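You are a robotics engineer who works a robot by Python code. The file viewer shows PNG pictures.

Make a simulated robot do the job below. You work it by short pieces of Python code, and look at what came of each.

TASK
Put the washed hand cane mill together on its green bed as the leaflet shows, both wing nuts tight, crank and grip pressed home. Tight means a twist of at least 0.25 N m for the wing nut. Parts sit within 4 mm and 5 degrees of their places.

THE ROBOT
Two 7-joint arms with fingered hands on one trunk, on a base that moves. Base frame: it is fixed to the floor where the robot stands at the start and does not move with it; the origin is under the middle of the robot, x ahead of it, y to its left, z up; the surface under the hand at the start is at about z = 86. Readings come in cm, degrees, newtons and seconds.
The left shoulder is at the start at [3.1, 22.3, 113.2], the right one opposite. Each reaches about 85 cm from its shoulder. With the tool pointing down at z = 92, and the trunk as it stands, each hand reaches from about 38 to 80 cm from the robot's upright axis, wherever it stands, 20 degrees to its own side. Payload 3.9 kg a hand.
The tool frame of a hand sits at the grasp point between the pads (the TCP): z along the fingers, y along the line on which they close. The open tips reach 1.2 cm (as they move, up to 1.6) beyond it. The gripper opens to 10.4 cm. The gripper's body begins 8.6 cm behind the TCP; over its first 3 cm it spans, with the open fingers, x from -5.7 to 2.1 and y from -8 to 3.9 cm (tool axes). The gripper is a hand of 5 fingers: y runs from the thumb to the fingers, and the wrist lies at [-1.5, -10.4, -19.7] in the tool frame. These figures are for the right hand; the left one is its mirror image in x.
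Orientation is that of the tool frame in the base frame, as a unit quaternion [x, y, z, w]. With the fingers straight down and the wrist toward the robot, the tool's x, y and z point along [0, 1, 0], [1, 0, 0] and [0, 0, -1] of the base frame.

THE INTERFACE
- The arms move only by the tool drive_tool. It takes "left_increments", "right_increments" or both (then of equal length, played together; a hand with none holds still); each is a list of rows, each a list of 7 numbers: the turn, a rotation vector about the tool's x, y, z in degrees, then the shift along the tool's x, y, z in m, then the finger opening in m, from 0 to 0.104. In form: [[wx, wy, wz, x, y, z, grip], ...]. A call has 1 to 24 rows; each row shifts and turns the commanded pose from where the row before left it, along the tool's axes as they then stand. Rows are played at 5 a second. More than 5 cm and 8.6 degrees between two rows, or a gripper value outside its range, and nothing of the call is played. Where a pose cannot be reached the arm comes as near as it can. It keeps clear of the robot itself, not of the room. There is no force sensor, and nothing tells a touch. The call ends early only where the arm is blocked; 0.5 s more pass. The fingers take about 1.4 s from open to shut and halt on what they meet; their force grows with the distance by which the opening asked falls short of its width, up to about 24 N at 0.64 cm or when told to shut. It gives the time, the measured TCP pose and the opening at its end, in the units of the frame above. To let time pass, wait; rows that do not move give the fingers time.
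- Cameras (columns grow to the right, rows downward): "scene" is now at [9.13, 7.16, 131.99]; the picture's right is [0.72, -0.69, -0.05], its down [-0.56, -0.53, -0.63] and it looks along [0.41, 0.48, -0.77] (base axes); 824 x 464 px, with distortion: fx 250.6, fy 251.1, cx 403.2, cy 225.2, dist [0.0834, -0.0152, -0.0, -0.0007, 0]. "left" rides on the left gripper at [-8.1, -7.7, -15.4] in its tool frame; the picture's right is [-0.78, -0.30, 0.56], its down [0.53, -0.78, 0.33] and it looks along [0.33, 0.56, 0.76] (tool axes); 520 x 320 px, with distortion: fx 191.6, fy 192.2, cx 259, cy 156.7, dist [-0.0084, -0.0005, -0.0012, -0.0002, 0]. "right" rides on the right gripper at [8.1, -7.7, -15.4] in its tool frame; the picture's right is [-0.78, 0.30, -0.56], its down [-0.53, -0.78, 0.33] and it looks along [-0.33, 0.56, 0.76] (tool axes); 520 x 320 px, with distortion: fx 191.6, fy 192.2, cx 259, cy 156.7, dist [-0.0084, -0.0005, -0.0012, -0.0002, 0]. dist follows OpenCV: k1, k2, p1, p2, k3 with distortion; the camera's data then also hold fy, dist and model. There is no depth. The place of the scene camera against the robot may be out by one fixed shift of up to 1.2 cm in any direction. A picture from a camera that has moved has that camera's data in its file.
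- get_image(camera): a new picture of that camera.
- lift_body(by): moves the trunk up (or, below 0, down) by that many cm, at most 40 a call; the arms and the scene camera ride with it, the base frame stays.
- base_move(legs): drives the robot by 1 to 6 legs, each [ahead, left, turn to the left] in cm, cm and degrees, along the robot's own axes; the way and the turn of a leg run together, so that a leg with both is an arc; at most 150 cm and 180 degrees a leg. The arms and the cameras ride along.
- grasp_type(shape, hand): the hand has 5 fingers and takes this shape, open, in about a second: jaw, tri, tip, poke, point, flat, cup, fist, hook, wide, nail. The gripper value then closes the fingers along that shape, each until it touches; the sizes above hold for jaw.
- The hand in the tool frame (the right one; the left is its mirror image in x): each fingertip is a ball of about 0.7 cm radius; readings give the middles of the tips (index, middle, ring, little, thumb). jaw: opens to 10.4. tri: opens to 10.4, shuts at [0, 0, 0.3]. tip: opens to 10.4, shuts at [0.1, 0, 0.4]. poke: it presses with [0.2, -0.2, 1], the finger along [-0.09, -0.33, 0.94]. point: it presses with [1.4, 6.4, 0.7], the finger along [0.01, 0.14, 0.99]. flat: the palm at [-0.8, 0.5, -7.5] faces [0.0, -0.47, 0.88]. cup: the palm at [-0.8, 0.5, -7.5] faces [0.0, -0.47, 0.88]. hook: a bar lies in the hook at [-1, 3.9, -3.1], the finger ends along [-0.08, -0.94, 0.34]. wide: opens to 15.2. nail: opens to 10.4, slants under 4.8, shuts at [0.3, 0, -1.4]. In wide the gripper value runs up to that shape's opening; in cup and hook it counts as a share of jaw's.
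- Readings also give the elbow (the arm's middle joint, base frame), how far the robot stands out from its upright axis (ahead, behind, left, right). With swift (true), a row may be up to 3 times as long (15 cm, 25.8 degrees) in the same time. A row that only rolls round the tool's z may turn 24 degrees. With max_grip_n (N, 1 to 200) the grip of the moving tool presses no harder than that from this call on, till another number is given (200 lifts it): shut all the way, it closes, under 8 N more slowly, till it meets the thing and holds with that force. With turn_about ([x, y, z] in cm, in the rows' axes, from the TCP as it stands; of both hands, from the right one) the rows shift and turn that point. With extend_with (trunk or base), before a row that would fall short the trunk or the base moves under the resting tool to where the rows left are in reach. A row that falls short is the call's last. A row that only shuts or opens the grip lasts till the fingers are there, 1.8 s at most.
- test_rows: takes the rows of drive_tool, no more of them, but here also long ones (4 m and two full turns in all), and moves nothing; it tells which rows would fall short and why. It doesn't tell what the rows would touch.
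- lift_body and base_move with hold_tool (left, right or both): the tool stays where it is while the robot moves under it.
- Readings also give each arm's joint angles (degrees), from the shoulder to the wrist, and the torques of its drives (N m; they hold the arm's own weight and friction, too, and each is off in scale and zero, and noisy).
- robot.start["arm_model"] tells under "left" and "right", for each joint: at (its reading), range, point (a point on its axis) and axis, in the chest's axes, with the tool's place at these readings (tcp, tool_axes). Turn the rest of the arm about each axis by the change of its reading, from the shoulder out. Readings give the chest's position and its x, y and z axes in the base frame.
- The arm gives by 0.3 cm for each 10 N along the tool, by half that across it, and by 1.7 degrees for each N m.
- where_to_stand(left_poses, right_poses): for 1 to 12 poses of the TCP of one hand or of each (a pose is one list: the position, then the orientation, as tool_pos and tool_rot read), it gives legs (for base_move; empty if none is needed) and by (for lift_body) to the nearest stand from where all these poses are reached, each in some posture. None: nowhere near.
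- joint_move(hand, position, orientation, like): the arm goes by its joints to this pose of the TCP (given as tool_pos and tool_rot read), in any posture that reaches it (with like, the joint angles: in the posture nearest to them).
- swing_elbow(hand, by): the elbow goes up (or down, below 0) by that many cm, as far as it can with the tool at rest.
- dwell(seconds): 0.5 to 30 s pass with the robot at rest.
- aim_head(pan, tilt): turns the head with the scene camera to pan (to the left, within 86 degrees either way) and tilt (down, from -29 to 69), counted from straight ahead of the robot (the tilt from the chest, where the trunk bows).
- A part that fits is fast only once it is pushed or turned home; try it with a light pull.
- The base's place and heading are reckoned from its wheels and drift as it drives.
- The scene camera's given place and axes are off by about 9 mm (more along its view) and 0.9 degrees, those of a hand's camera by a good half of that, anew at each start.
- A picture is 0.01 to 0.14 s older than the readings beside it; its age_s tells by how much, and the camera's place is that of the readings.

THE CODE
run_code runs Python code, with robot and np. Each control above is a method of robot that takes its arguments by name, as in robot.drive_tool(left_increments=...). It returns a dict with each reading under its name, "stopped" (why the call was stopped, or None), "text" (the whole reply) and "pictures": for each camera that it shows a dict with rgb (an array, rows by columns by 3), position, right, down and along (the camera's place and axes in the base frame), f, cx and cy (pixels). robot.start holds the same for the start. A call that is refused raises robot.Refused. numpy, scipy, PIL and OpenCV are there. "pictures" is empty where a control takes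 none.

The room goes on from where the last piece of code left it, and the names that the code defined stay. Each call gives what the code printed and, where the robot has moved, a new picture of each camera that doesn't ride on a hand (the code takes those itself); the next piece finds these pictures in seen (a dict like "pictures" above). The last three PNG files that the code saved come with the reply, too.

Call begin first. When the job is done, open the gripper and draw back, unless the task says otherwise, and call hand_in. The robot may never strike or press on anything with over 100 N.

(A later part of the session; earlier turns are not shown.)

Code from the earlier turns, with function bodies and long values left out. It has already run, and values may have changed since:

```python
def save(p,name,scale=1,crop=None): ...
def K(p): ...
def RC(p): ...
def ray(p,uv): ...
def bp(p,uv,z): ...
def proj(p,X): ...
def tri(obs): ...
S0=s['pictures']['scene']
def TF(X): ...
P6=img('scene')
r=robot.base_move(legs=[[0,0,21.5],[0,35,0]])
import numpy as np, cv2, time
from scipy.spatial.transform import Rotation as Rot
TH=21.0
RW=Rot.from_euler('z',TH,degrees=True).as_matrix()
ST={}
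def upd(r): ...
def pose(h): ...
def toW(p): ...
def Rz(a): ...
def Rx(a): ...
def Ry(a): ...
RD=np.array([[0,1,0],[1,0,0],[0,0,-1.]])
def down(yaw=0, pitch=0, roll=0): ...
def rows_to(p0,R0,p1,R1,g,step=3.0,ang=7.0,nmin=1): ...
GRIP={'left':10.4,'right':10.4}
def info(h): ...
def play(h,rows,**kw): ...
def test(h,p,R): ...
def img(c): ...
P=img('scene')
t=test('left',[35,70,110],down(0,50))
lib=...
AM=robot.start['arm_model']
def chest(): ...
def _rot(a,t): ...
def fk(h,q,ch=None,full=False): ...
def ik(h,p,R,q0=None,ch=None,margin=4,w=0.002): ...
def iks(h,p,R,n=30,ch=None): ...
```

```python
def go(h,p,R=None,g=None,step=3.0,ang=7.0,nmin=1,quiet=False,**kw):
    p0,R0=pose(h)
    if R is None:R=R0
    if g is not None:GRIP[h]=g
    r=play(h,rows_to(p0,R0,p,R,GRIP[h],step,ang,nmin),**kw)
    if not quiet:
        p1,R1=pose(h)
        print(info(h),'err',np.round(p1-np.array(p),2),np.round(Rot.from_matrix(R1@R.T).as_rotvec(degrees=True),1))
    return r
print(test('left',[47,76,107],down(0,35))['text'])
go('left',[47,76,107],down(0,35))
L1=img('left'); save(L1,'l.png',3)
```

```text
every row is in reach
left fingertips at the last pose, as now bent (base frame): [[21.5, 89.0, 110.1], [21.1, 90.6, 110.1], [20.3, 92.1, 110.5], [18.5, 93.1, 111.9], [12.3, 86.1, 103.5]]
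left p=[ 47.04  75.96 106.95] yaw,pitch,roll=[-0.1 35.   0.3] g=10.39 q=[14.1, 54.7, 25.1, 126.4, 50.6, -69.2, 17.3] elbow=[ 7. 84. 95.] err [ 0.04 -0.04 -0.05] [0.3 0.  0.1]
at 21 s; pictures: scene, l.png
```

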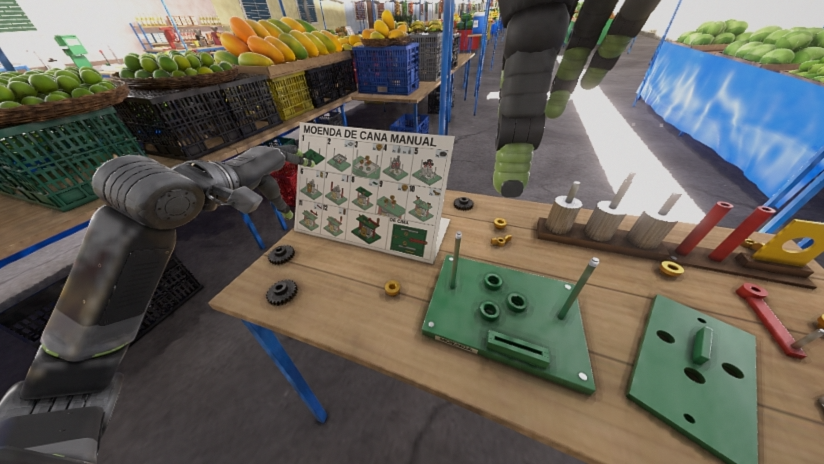

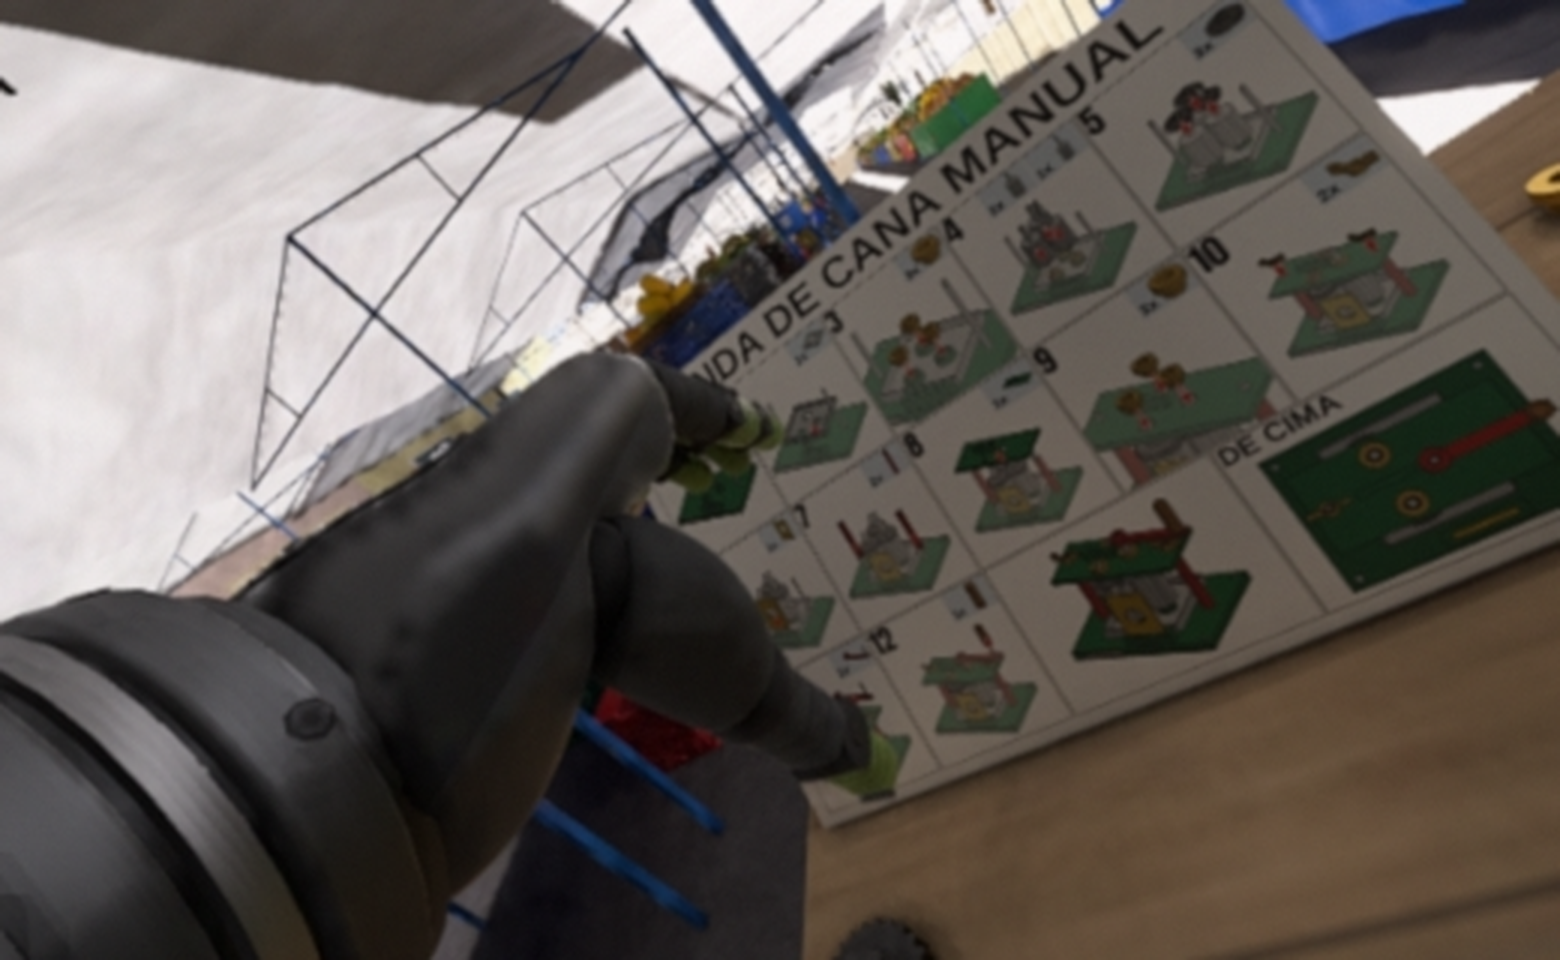

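```python
def rect(p,o,ex,ey,w,h,s):
    # o: top-left corner, ex, ey: unit vectors, w,h in cm, s px/cm
    xs,ys=np.meshgrid((np.arange(int(w*s))+.5)/s,(np.arange(int(h*s))+.5)/s)
    X=np.array(o)+xs[...,None]*np.array(ex)+ys[...,None]*np.array(ey)
    c=(X-p['position'])@RC(p); z=np.maximum(c[...,2],1e-3)
    x=c[...,0]/z;y=c[...,1]/z;r2=x*x+y*y;k=p['dist']
    f=1+k[0]*r2+k[1]*r2*r2
    u=p['f']*(x*f+2*k[2]*x*y+k[3]*(r2+2*x*x))+p['cx'];v=p['fy']*(y*f+k[2]*(r2+2*y*y)+2*k[3]*x*y)+p['cy']
    u[r2>3.6]=-10
    return cv2.remap(p['rgb'],u.astype('f'),v.astype('f'),cv2.INTER_CUBIC)
def gain(a,pc=97):
    a=a.astype(float);return (255*np.clip(a/np.percentile(a,pc),0,1)**0.9).astype('uint8')
print(tri([(P,(296,231)),(L1,(828/3,828/3))]))
print(tri([(P,(396+0.0,225)),(L1,(1268/3,465/3))]))
ey=np.array([-12,0,-27.]);ey/=np.linalg.norm(ey)
go('left',[47,76,107],down(0,35),g=0)
go('left',[57,80,107],down(0,40))
L2=img('left'); save(gain(rect(L2,[67.3,90,113],[0,-1,0],ey,43,30,35)),'l.png')
```

```text
(array([54.85, 89.79, 85.77]), [array([-0.72,  0.77]), array([ 0.04, -1.8 ])])
(array([58.23, 58.8 , 93.01]), [array([-0.51,  2.33]), array([-3.06, -3.56])])
left p=[ 47.08  75.96 106.95] yaw,pitch,roll=[ 0.2 35.2 -0.5] g=8.8 q=[14.1, 54.4, 25.2, 126.2, 50.8, -69.1, 17.4] elbow=[ 7. 84. 96.] err [ 0.08 -0.04 -0.05] [-0.4 -0.2 -0.1]
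left p=[ 56.92  80.   107.09] yaw,pitch,roll=[-0.6 39.5  0.3] g=3.41 q=[30.6, 53.9, 7.5, 104.8, 49.1, -54.7, 8.4] elbow=[13. 84. 97.] err [-0.08 -0.    0.09] [ 0.2  0.5 -0.4]
at 24 s; pictures: scene, l.png
```

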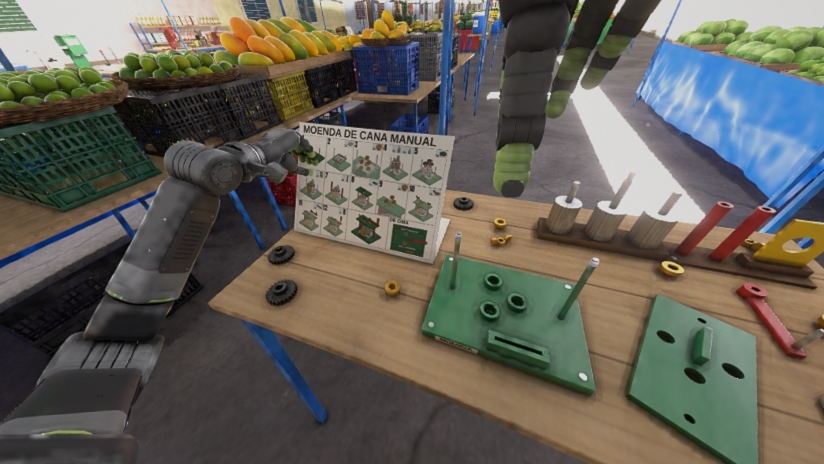

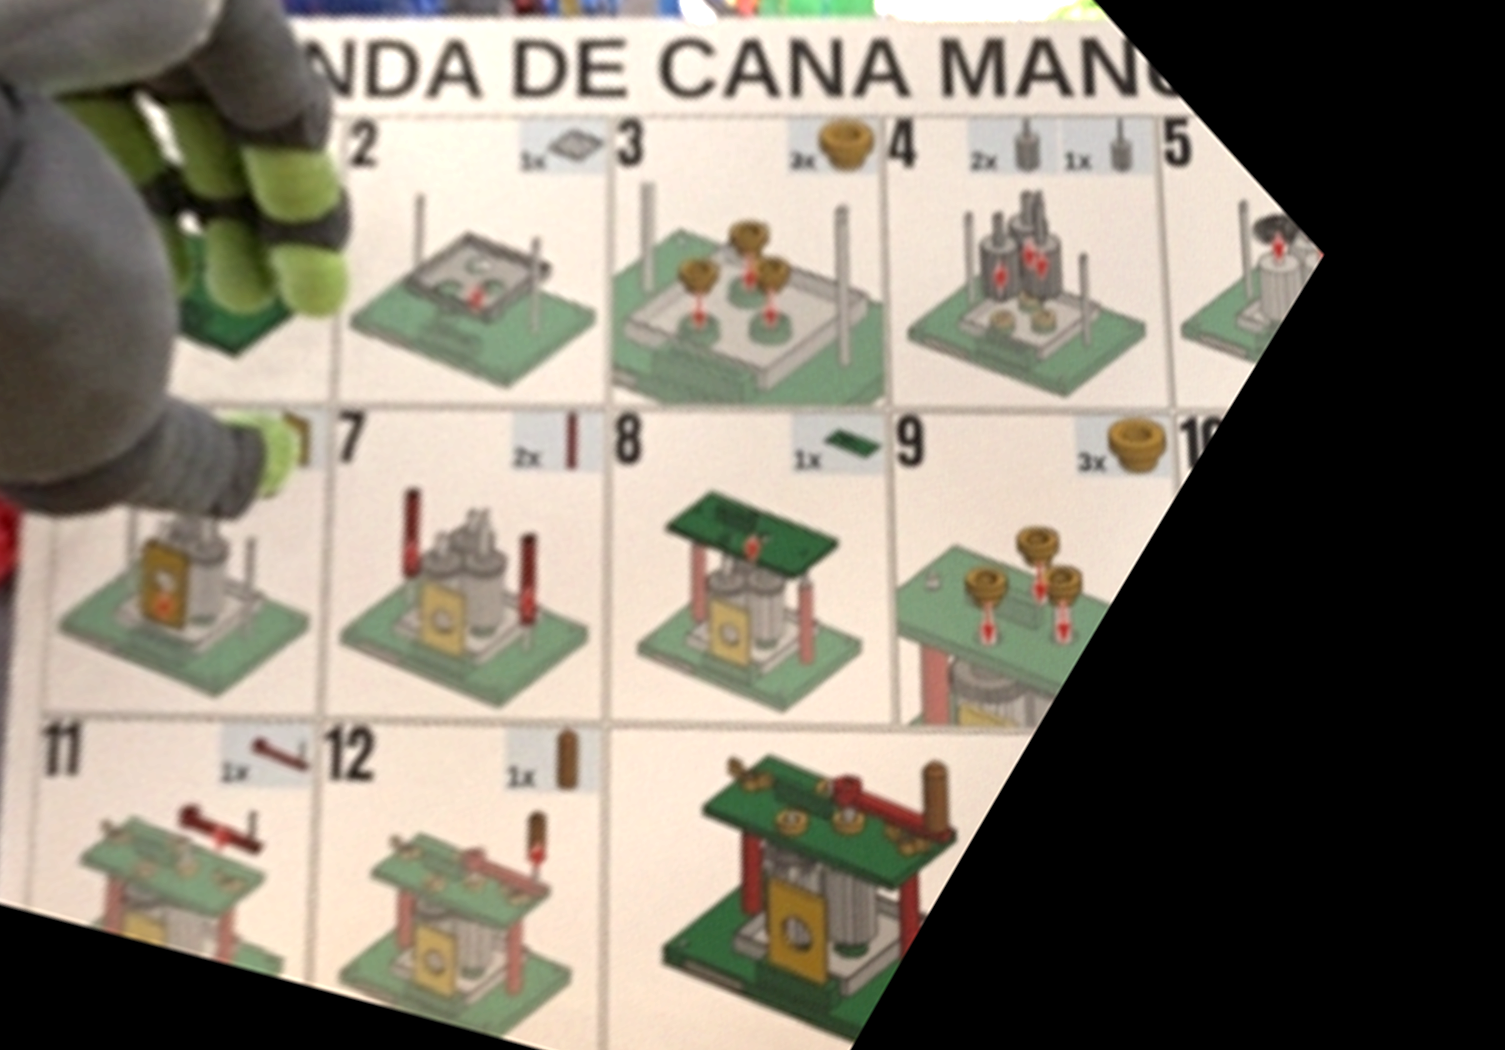

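```python
go('left',[58,69,107],down(0,40))
L3=img('left'); save(gain(rect(L3,[67.3,73,113],[0,-1,0],ey,27,22,55)),'l.png')
go('left',[55,68,99],down(0,40))
L4=img('left'); save(gain(rect(L4,np.array([67.3,73,113])+ey*11,[0,-1,0],ey,27,19,55)),'l2.png')
```

```text
left p=[ 58.01  68.92 107.02] yaw,pitch,roll=[ 0.5 40.1 -0.1] g=0.0 q=[38.4, 43.2, -4.6, 115.3, 29.5, -64.8, 22.5] elbow=[18. 79. 94.] err [ 0.01 -0.08  0.02] [-0.1 -0.1  0.4]
left p=[55.09 68.11 99.09] yaw,pitch,roll=[ 0.4 40.4 -0.3] g=0.0 q=[20.4, 41.0, -0.2, 121.1, 22.4, -55.6, 24.4] elbow=[11. 78. 90.] err [0.09 0.11 0.09] [-0.2 -0.4  0.2]
at 27 s; pictures: scene, l.png, l2.png
```

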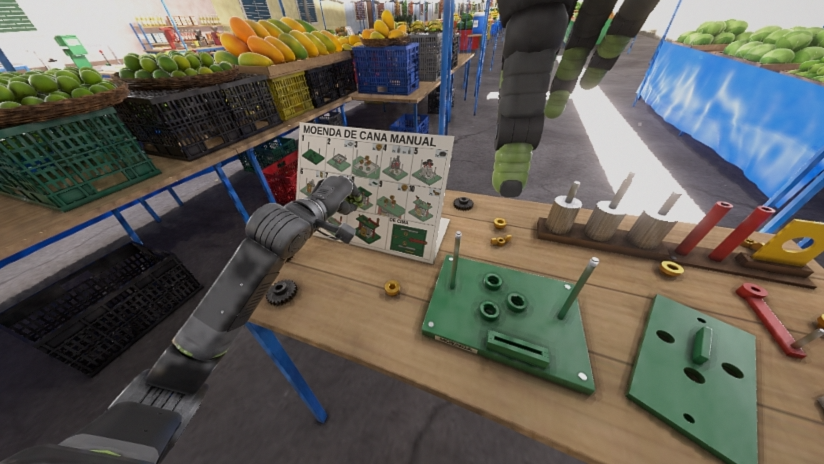

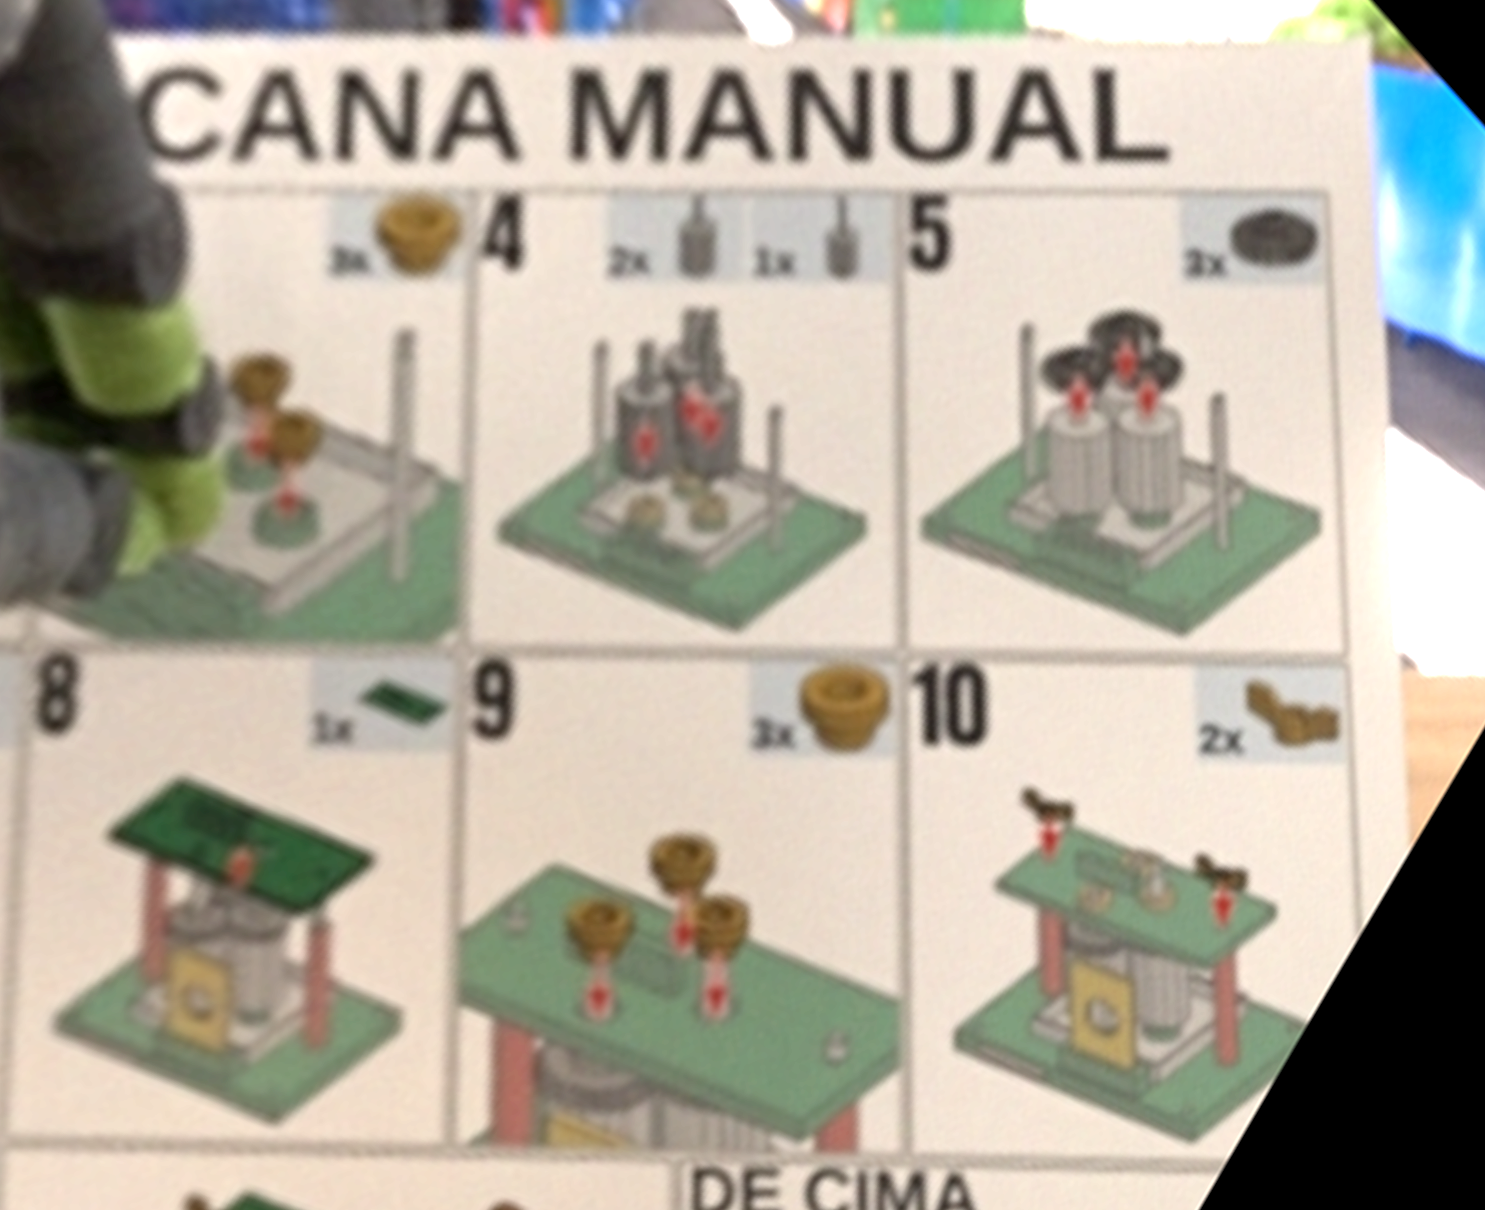

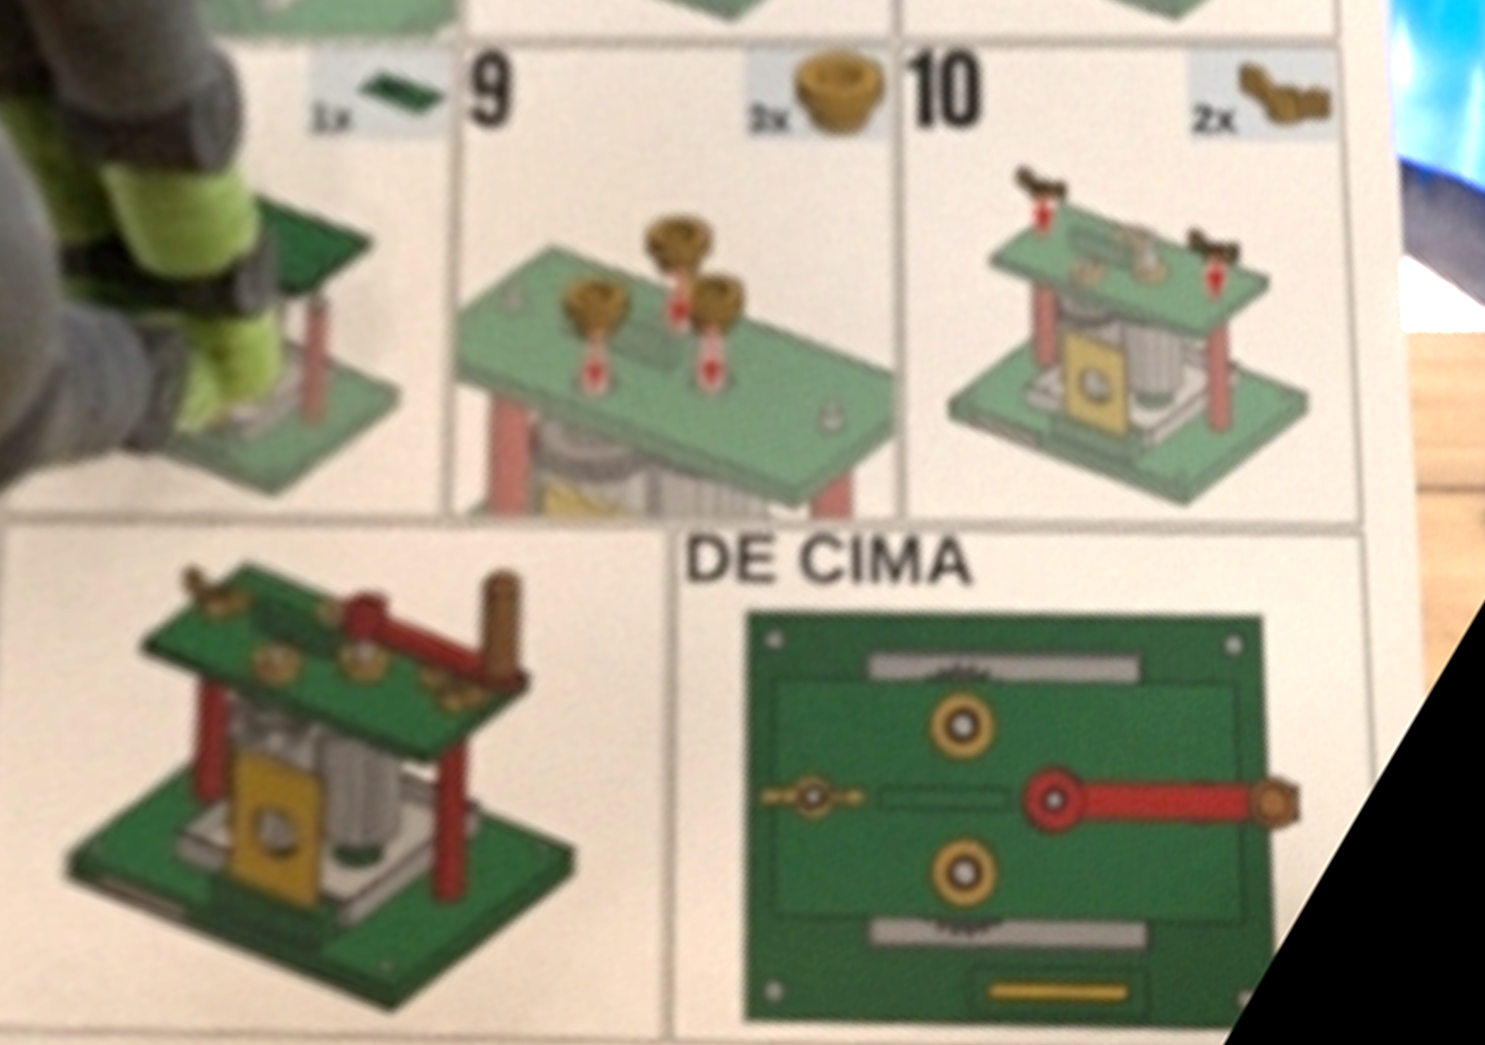

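```python
go('left',[46,66,112],down(0,10))
cp,cR=chest()
for dz in (0,13):
  for z in (92,110):
    for yaw in (-60,-30,0,30,60,90,120):
        o=iks('right',[49,32,z],down(yaw),10,(cp+[0,0,dz],cR))
        o=[x for x in o if x[2][2]>97]
        print(dz,z,yaw,[(round(a),q.round(0).tolist(),el.round(0).tolist()) for a,q,el in o[:2]])
```

```text
left p=[ 45.97  66.04 112.01] yaw,pitch,roll=[-0.3  9.4  0.3] g=0.0 q=[68.6, 52.8, -18.8, 118.4, 59.6, -108.3, 34.9] elbow=[ 22.  83. 106.] err [-0.03  0.04  0.01] [ 0.2  0.6 -0.2]
0 92 -60 [(4, [99.0, 6.0, -99.0, 87.0, 71.0, -111.0, 138.0], [36.0, 11.0, 116.0]), (4, [99.0, 6.0, -98.0, 87.0, -109.0, 111.0, -42.0], [36.0, 11.0, 116.0])]
0 92 -30 [(5, [86.0, 15.0, -83.0, 101.0, 48.0, -110.0, 107.0], [35.0, 6.0, 109.0]), (4, [85.0, 15.0, -82.0, 101.0, -133.0, 111.0, -73.0], [35.0, 6.0, 108.0])]
0 92 0 [(11, [66.0, 18.0, -60.0, 109.0, 31.0, -104.0, 65.0], [31.0, 4.0, 99.0]), (9, [63.0, 17.0, -57.0, 109.0, -152.0, 106.0, -117.0], [31.0, 5.0, 98.0])]
0 92 30 []
0 92 60 []
0 92 90 []
0 92 120 [(4, [64.0, 7.0, -33.0, 70.0, 77.0, -111.0, -69.0], [32.0, 10.0, 98.0])]
0 110 -60 [(4, [126.0, 4.0, -102.0, 79.0, 94.0, -111.0, 126.0], [31.0, 12.0, 130.0])]
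0 110 -30 [(5, [115.0, 14.0, -85.0, 93.0, 74.0, -110.0, 103.0], [33.0, 7.0, 125.0])]
0 110 0 [(5, [96.0, 18.0, -62.0, 101.0, 59.0, -110.0, 69.0], [35.0, 4.0, 115.0]), (5, [96.0, 17.0, -61.0, 101.0, -122.0, 110.0, -111.0], [35.0, 4.0, 115.0])]
0 110 30 [(4, [156.0, 12.0, -143.0, 101.0, -44.0, 30.0, -155.0], [20.0, 7.0, 141.0])]
0 110 60 [(4, [76.0, 8.0, -26.0, 93.0, 61.0, -111.0, -2.0], [34.0, 9.0, 105.0])]
0 110 90 [(4, [80.0, 8.0, -28.0, 79.0, 79.0, -111.0, -29.0], [35.0, 9.0, 107.0])]
0 110 120 [(4, [92.0, 10.0, -47.0, 61.0, 102.0, -111.0, -59.0], [36.0, 8.0, 113.0])]
13 92 -60 [(16, [89.0, 3.0, -110.0, 81.0, -116.0, 99.0, -38.0], [36.0, 13.0, 122.0]), (4, [76.0, 5.0, -92.0, 81.0, 46.0, -111.0, 134.0], [34.0, 11.0, 116.0])]
13 92 -30 [(26, [88.0, 12.0, -109.0, 95.0, -131.0, 89.0, -58.0], [35.0, 8.0, 122.0]), (12, [29.0, -11.0, -33.0, 95.0, -29.0, -102.0, 54.0], [18.0, 20.0, 98.0])]
13 92 0 [(25, [50.0, 19.0, -63.0, 103.0, 16.0, -90.0, 64.0], [26.0, 4.0, 105.0]), (19, [79.0, 23.0, -99.0, 103.0, -145.0, 77.0, -89.0], [33.0, 1.0, 118.0])]
13 92 30 [(21, [59.0, 29.0, -72.0, 103.0, -143.0, 67.0, -138.0], [28.0, -2.0, 110.0]), (4, [22.0, -19.0, -7.0, 103.0, -3.0, -88.0, -22.0], [14.0, 23.0, 97.0])]
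13 92 60 [(4, [111.0, 16.0, -143.0, 95.0, -90.0, 6.0, -159.0], [34.0, 4.0, 134.0]), (4, [29.0, -19.0, 1.0, 95.0, 12.0, -98.0, -52.0], [18.0, 23.0, 99.0])]
13 92 90 [(5, [38.0, -17.0, 5.0, 81.0, 22.0, -110.0, -76.0], [22.0, 22.0, 101.0])]
13 92 120 [(4, [50.0, -3.0, -18.0, 63.0, 50.0, -111.0, -88.0], [27.0, 15.0, 105.0])]
13 110 -60 [(4, [107.0, 6.0, -100.0, 87.0, 78.0, -111.0, 136.0], [35.0, 11.0, 133.0]), (4, [107.0, 6.0, -99.0, 87.0, -102.0, 111.0, -44.0], [35.0, 11.0, 133.0])]
13 110 -30 [(6, [96.0, 15.0, -86.0, 100.0, 58.0, -109.0, 109.0], [35.0, 6.0, 127.0]), (5, [95.0, 15.0, -84.0, 100.0, -124.0, 110.0, -72.0], [35.0, 6.0, 127.0])]
13 110 0 [(7, [73.0, 17.0, -58.0, 108.0, 37.0, -108.0, 66.0], [33.0, 4.0, 115.0]), (4, [69.0, 15.0, -54.0, 108.0, -147.0, 111.0, -118.0], [33.0, 5.0, 114.0])]
13 110 30 []
13 110 60 [(4, [53.0, 0.0, -18.0, 100.0, -139.0, 111.0, 164.0], [29.0, 13.0, 106.0]), (4, [53.0, -0.0, -17.0, 100.0, 41.0, -111.0, -17.0], [29.0, 13.0, 106.0])]
13 110 90 [(4, [60.0, 4.0, -21.0, 87.0, 62.0, -111.0, -39.0], [31.0, 11.0, 109.0])]
13 110 120 [(4, [71.0, 8.0, -37.0, 70.0, 85.0, -111.0, -64.0], [34.0, 9.0, 115.0])]
at 29 s; pictures: scene
```

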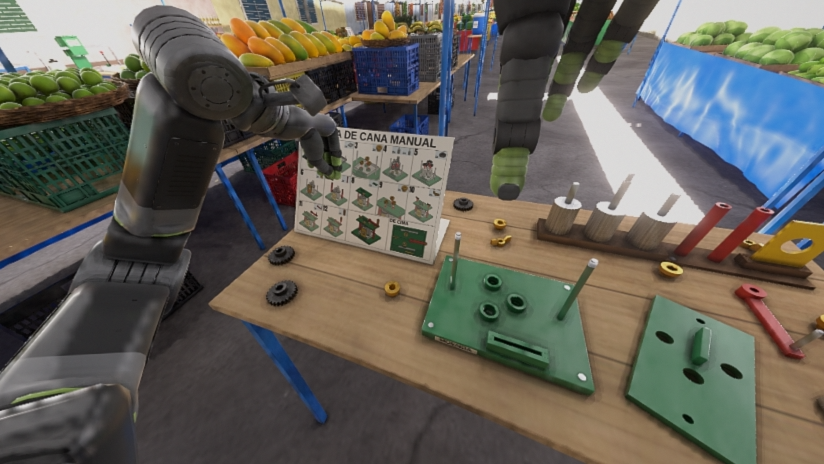

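```python
r=upd(robot.lift_body(by=13)); print(r['text'])
upd(robot.aim_head(pan=0,tilt=52))
def grip(h,g,**kw):
    GRIP[h]=g
    r=play(h,[[0,0,0,0,0,0,g/100]],**kw); return r
for sh in ('tip','tri','nail','jaw'):
    r=upd(robot.grasp_type(shape=sh,hand='left'))
    print(sh,'open',r['left_grip_width'],r['left_fingertips'])
    for g in (5,3,1,0):
        r=grip('left',g); print('  ',g,r['left_grip_width'],r['left_fingertips'])
```

```text
time_s: 30.8
left_tool_pos: [19.41, 78.1, 124.92]
left_tool_rot: [0.567, 0.819, 0.071, 0.047]
left_grip_width: 0.0
left_shape: jaw
left_fingertips: [[-0.61, 0.42, 0.44], [1.1, 0.24, 0.29], [2.75, 0.42, 0.08], [4.33, 0.47, -1.19], [0.1, -0.02, 0.04]]
left_joint angles: [64.9, 51.2, -21.0, 115.2, 56.9, -105.9, 33.2]
left_joint torques: [12.35, 3.2, 4.77, -0.23, -0.43, 0.59, 0.01]
left_elbow: [-10.22, 83.97, 119.58]
right_tool_pos: [14.06, 46.31, 139.68]
right_tool_rot: [0.564, 0.826, -0.003, 0.002]
right_grip_width: 10.38
right_shape: jaw
right_fingertips: [[0.58, 5.87, 0.33], [-1.04, 5.93, 0.39], [-2.82, 5.9, -0.02], [-4.36, 5.64, -1.88], [-0.01, -5.83, 0.24]]
right_joint angles: [132.1, 10.1, -68.2, 96.9, -81.6, 112.0, -90.6]
right_joint torques: [8.37, 1.58, 3.7, -4.34, -0.73, 0.01, -0.08]
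right_elbow: [19.57, 16.62, 149.29]
trunk travel left (down, up): [-38.0, 1.1]
robot x, y, heading: [-12.76, 32.36, 21.0]
stands out: [50.6, 31.1, 55.7, 32.3]
chest position: [-15.51, 31.33, 126.51]
chest axes: [[0.9317, 0.3633, -0.0019], [-0.3633, 0.9317, -0.0016], [0.0012, 0.0022, 1.0]]
head pan, tilt: [20.1, 34.9]
tip open 9.56 [[-0.06, 5.31, 0.35], [0.92, -0.45, -4.6], [2.44, -0.86, -5.3], [3.61, -0.91, -5.81], [0.0, -5.64, 0.3]]
   5 5.02 [[-0.01, 3.26, 0.35], [0.93, -0.3, -4.64], [2.44, -0.67, -5.52], [3.66, -0.81, -6.18], [0.07, -3.32, 0.27]]
   3 2.85 [[-0.03, 2.14, 0.42], [0.93, -0.3, -4.64], [2.44, -0.67, -5.52], [3.68, -0.79, -6.22], [0.01, -2.34, 0.33]]
   1 0.86 [[-0.1, 0.88, 0.33], [0.87, -0.36, -4.71], [2.53, -0.73, -5.67], [3.53, -0.79, -6.23], [0.01, -1.04, 0.18]]
   0 0.02 [[-0.18, 0.43, 0.38], [0.89, -0.35, -5.0], [2.5, -0.67, -5.78], [3.63, -0.84, -6.41], [0.1, -0.39, 0.31]]
tri open 9.49 [[-0.63, 5.25, 0.44], [0.86, 5.19, 0.36], [2.54, -0.74, -5.55], [3.63, -0.77, -6.3], [0.02, -5.6, 0.28]]
   5 4.9 [[-0.88, 3.17, 0.36], [0.88, 3.26, 0.37], [2.49, -0.72, -5.48], [3.75, -0.78, -6.22], [-0.08, -3.24, 0.21]]
   3 2.77 [[-0.85, 2.31, 0.43], [0.85, 2.22, 0.4], [2.49, -0.72, -5.48], [3.6, -0.79, -6.19], [-0.02, -2.2, 0.35]]
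   1 0.94 [[-0.82, 1.08, 0.41], [0.87, 1.15, 0.3], [2.49, -0.72, -5.48], [3.6, -0.79, -6.19], [-0.01, -1.1, 0.31]]
   0 0.0 [[-0.9, 0.35, 0.39], [0.93, 0.45, 0.4], [2.49, -0.72, -5.48], [3.6, -0.79, -6.19], [-0.03, -0.56, 0.32]]
nail open 9.2 [[-0.06, 5.68, 0.34], [0.95, -0.43, -4.55], [2.56, -0.76, -5.65], [3.6, -0.79, -6.19], [0.11, -5.2, 0.46]]
   5 3.58 [[-0.19, 2.29, -1.27], [0.86, -0.35, -5.0], [2.48, -0.72, -5.75], [3.65, -0.79, -6.51], [-0.11, -2.4, -1.4]]
   3 2.93 [[-0.24, 2.02, -1.33], [0.88, -0.37, -4.83], [2.49, -0.69, -5.6], [3.64, -0.83, -6.21], [-0.17, -2.23, -1.58]]
   1 0.99 [[-0.34, 1.09, -1.39], [0.88, -0.37, -4.83], [2.49, -0.69, -5.6], [3.64, -0.83, -6.21], [-0.3, -1.23, -1.59]]
   0 0.02 [[-0.51, 0.32, -1.4], [0.88, -0.37, -4.83], [2.49, -0.69, -5.6], [3.51, -0.76, -6.27], [-0.37, -0.71, -1.53]]
jaw open 9.7 [[-0.55, 5.37, 0.42], [1.01, 5.5, 0.44], [2.87, 5.4, 0.21], [4.22, 4.61, -1.39], [-0.08, -5.67, 0.14]]
   5 4.89 [[-0.6, 3.21, 0.45], [0.99, 3.23, 0.46], [2.85, 3.34, 0.07], [4.2, 3.47, -1.19], [-0.02, -3.31, 0.3]]
   3 2.88 [[-0.58, 2.25, 0.35], [1.05, 2.19, 0.4], [2.79, 2.2, 0.15], [4.35, 2.52, -1.18], [0.01, -2.28, 0.29]]
   1 0.95 [[-0.61, 0.88, 0.33], [1.17, 1.01, 0.34], [2.72, 1.22, 0.01], [4.27, 1.47, -1.14], [-0.04, -0.69, 0.1]]
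   0 0.0 [[-0.57, 0.5, 0.48], [1.11, 0.15, 0.39], [2.84, 0.37, 0.08], [4.23, 0.54, -1.22], [0.07, -0.11, 0.14]]
at 60 s; pictures: scene
```

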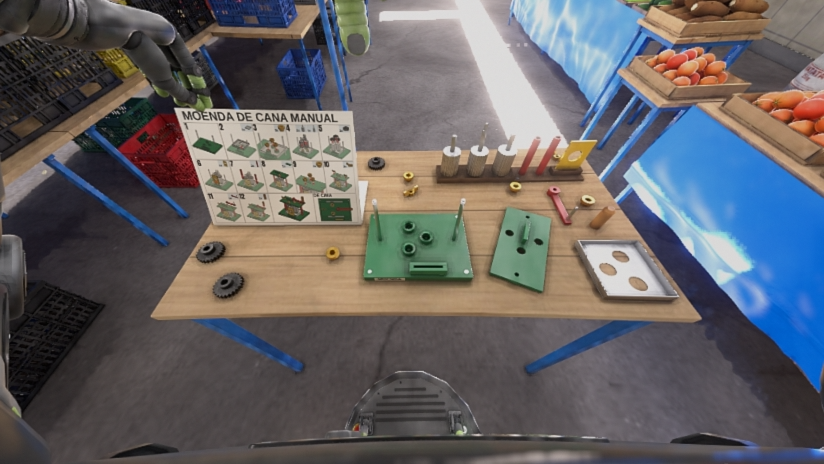

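```python
def jmove(h,p,R,like=None):
    kw={} if like is None else {'like':[float(x) for x in like]}
    r=upd(robot.joint_move(hand=h,position=(RW@np.array(p,float)).tolist(),orientation=Rot.from_matrix(RW@R).as_quat().tolist(),**kw))
    if r['stopped']:print('STOPPED',r['stopped'])
    print(info(h));return r
o=iks('right',[50,22,120],down(0,10),30)
for a,q,el in o: print(round(a),q.round(0),el.round(0))
```

```text
31 [ 106.   41.  -88.  113. -119.   83. -106.] [ 26.  -8. 134.]
31 [ 124.   39. -110.  113. -112.   69.  -99.] [ 23.  -7. 141.]
20 [ 89.  38. -67. 113.  52. -95.  66.] [ 28.  -6. 127.]
15 [  81.   35.  -58.  113. -132.  100. -119.] [ 29.  -5. 123.]
14 [  81.   35.  -57.  113.   47. -101.   61.] [ 29.  -5. 123.]
10 [ 145.   27. -137.  113. -103.   48.  -91.] [ 19.  -1. 150.]
10 [  75.   31.  -49.  113.   42. -105.   56.] [ 29.  -3. 120.]
4 [ 148.   23. -143.  113.   79.  -42.   90.] [ 18.   1. 152.]
4 [  68.   25.  -40.  113. -145.  111. -131.] [ 30.  -0. 117.]
4 [ -50.  143.   62.  113. -110.   64.  -97.] [ 23.  -6. 143.]
4 [-50. 143.  62. 113.  70. -64.  83.] [ 23.  -6. 143.]
4 [-50. 143.  62. 113.  70. -64.  83.] [ 23.  -6. 143.]
4 [ -50.  143.   62.  113. -110.   64.  -97.] [ 23.  -6. 143.]
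4 [ -50.  143.   62.  113. -110.   64.  -97.] [ 22.  -6. 143.]
4 [-50. 143.  62. 113.  70. -64.  83.] [ 23.  -6. 143.]
at 60 s; pictures: none, as the robot has not moved
```

```python
jmove('right',[50,22,122],down(0,10),[100,41,-82,113,58,-87,72])
upd(robot.grasp_type(shape='tri',hand='right'));GRIP['right']=10.4
CR=[]
def snap(h,lst=None):
    c=img(h); p,R=pose(h); c['tp']=p;c['tR']=R;c['h']=h
    if lst is not None: lst.append(c)
    return c
go('right',[50,22,112],down(0,0))
c=snap('right',CR); save(c,'r.png',3)
```

```text
right p=[ 49.95  21.94 122.02] yaw,pitch,roll=[-0.1 10.  -0.1] g=10.39 q=[99.7, 40.1, -77.1, 112.2, 59.4, -89.5, 69.3] elbow=[ 27.  -7. 132.]
right p=[ 50.06  22.01 111.84] yaw,pitch,roll=[-0.1  0.2 -0. ] g=10.21 q=[90.3, 39.7, -81.4, 109.5, 58.2, -85.0, 69.4] elbow=[ 27.  -7. 127.] err [ 0.06  0.01 -0.16] [-0.  -0.2 -0.1]
at 68 s; pictures: scene, r.png
```

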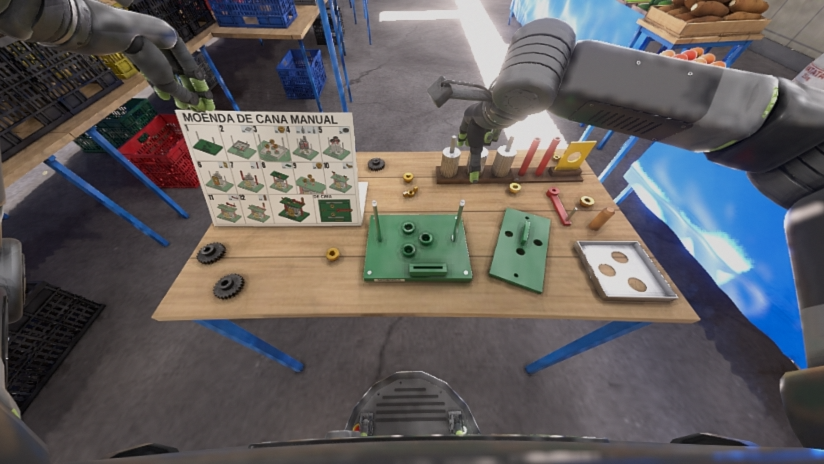

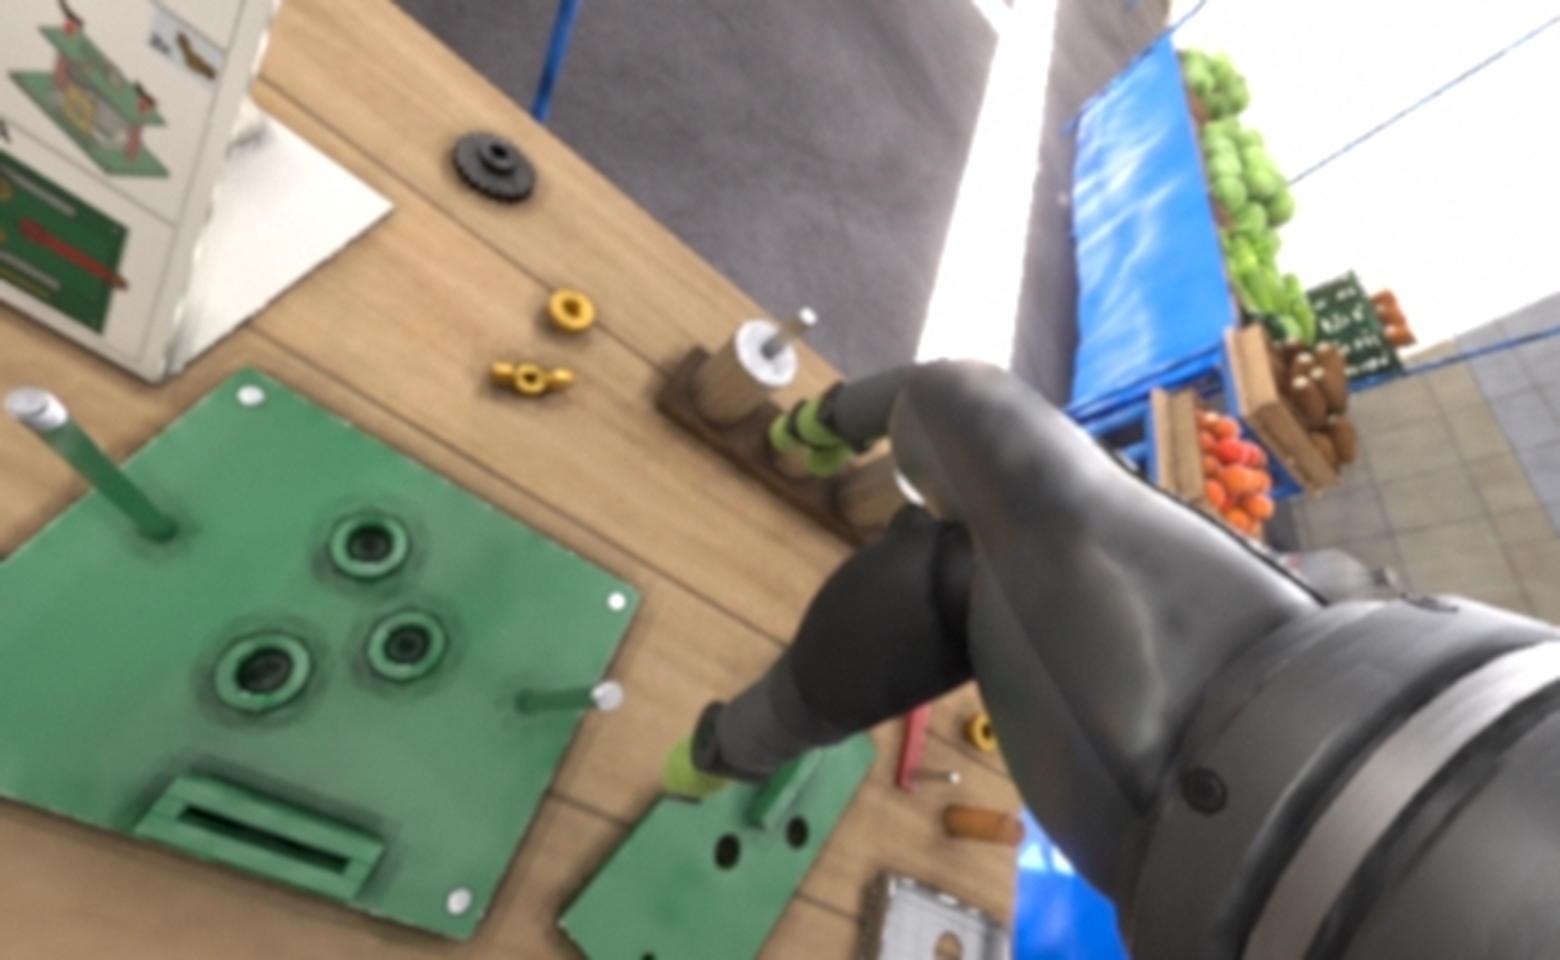

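```python
poses=[([44,24,112],down(0,0)),([42,30,114],down(20,-5)),([48,34,114],down(45,0)),([50,30,112],down(30,20)),([46,24,110],down(0,15,-15)),([44,20,112],down(-25,0,0)),([42,22,120],down(-10,-10,10)),([52,22,110],down(10,-15,15)),([50,20,108],down(25,-10,20))]
for p,R in poses:
    t=test('right',p,R)
    if 'every row' not in t['text']: print('skip',p,t['text'][:150]); continue
    go('right',p,R); upd(robot.dwell(seconds=0.5)); snap('right',CR)
def sheet(ims,name,cols=3,scale=1):
    ims=[i['rgb'] if isinstance(i,dict) else i for i in ims]
    h=max(i.shape[0] for i in ims);w=max(i.shape[1] for i in ims)
    rows=(len(ims)+cols-1)//cols
    A=np.zeros((rows*h,cols*w,3),'uint8')
    for k,i in enumerate(ims): A[k//cols*h:k//cols*h+i.shape[0],k%cols*w:k%cols*w+i.shape[1]]=i
    save(A,name,scale)
sheet(CR,'r.png')
```

```text
right p=[ 43.85  24.03 112.11] yaw,pitch,roll=[-0.1 -0.2  0. ] g=10.21 q=[90.5, 39.8, -81.2, 121.3, 58.5, -91.4, 79.3] elbow=[ 27.  -7. 128.] err [-0.15  0.03  0.11] [ 0.   0.2 -0.1]
right p=[ 42.08  30.   113.95] yaw,pitch,roll=[20.2 -4.9  0.2] g=10.21 q=[92.2, 33.2, -77.6, 116.1, 69.1, -86.3, 62.1] elbow=[ 29.  -4. 128.] err [ 0.08  0.   -0.05] [ 0.2 -0.1  0.2]
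right p=[ 48.03  34.05 114.04] yaw,pitch,roll=[45.  -0.1 -0. ] g=10.21 q=[88.3, 29.2, -75.2, 100.6, 74.4, -70.6, 27.5] elbow=[ 30.  -2. 126.] err [0.03 0.05 0.04] [-0.1  0.1 -0. ]
right p=[ 49.93  29.98 112.23] yaw,pitch,roll=[30.2 20.3 -0.2] g=10.21 q=[79.2, 41.7, -75.7, 117.2, 43.2, -60.0, 52.4] elbow=[ 26.  -8. 122.] err [-0.07 -0.02  0.23] [ 0.  -0.4  0.2]
right p=[ 45.98  24.17 109.93] yaw,pitch,roll=[  0.3  14.7 -15.2] g=10.21 q=[81.5, 30.5, -82.3, 123.0, 31.5, -107.5, 76.3] elbow=[ 30.  -3. 123.] err [-0.02  0.17 -0.07] [-0.2  0.3  0.2]
right p=[ 43.96  19.86 111.99] yaw,pitch,roll=[-25.3  -0.1   0.1] g=10.21 q=[92.2, 39.1, -83.1, 120.2, 59.2, -105.2, 100.1] elbow=[ 28.  -7. 128.] err [-0.04 -0.14 -0.01] [ 0.1  0.  -0.3]
right p=[ 41.97  21.91 119.95] yaw,pitch,roll=[ -9.8 -10.   10.1] g=10.21 q=[96.4, 43.8, -69.9, 116.3, 78.9, -97.6, 84.0] elbow=[ 25.  -9. 130.] err [-0.03 -0.09 -0.05] [ 0.1 -0.1  0.2]
right p=[ 52.13  21.97 110.01] yaw,pitch,roll=[  9.7 -14.9  15.1] g=10.21 q=[84.3, 39.5, -74.2, 90.4, 80.3, -76.7, 47.3] elbow=[ 27.  -7. 124.] err [ 0.13 -0.03  0.01] [ 0.1 -0.1 -0.3]
right p=[ 50.03  20.09 108.05] yaw,pitch,roll=[25.2 -9.8 19.8] g=10.21 q=[77.5, 46.5, -70.1, 93.5, 87.8, -69.1, 27.6] elbow=[ 24. -10. 122.] err [0.03 0.09 0.05] [-0.1 -0.3  0.2]
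at 85 s; pictures: scene, r.png
```

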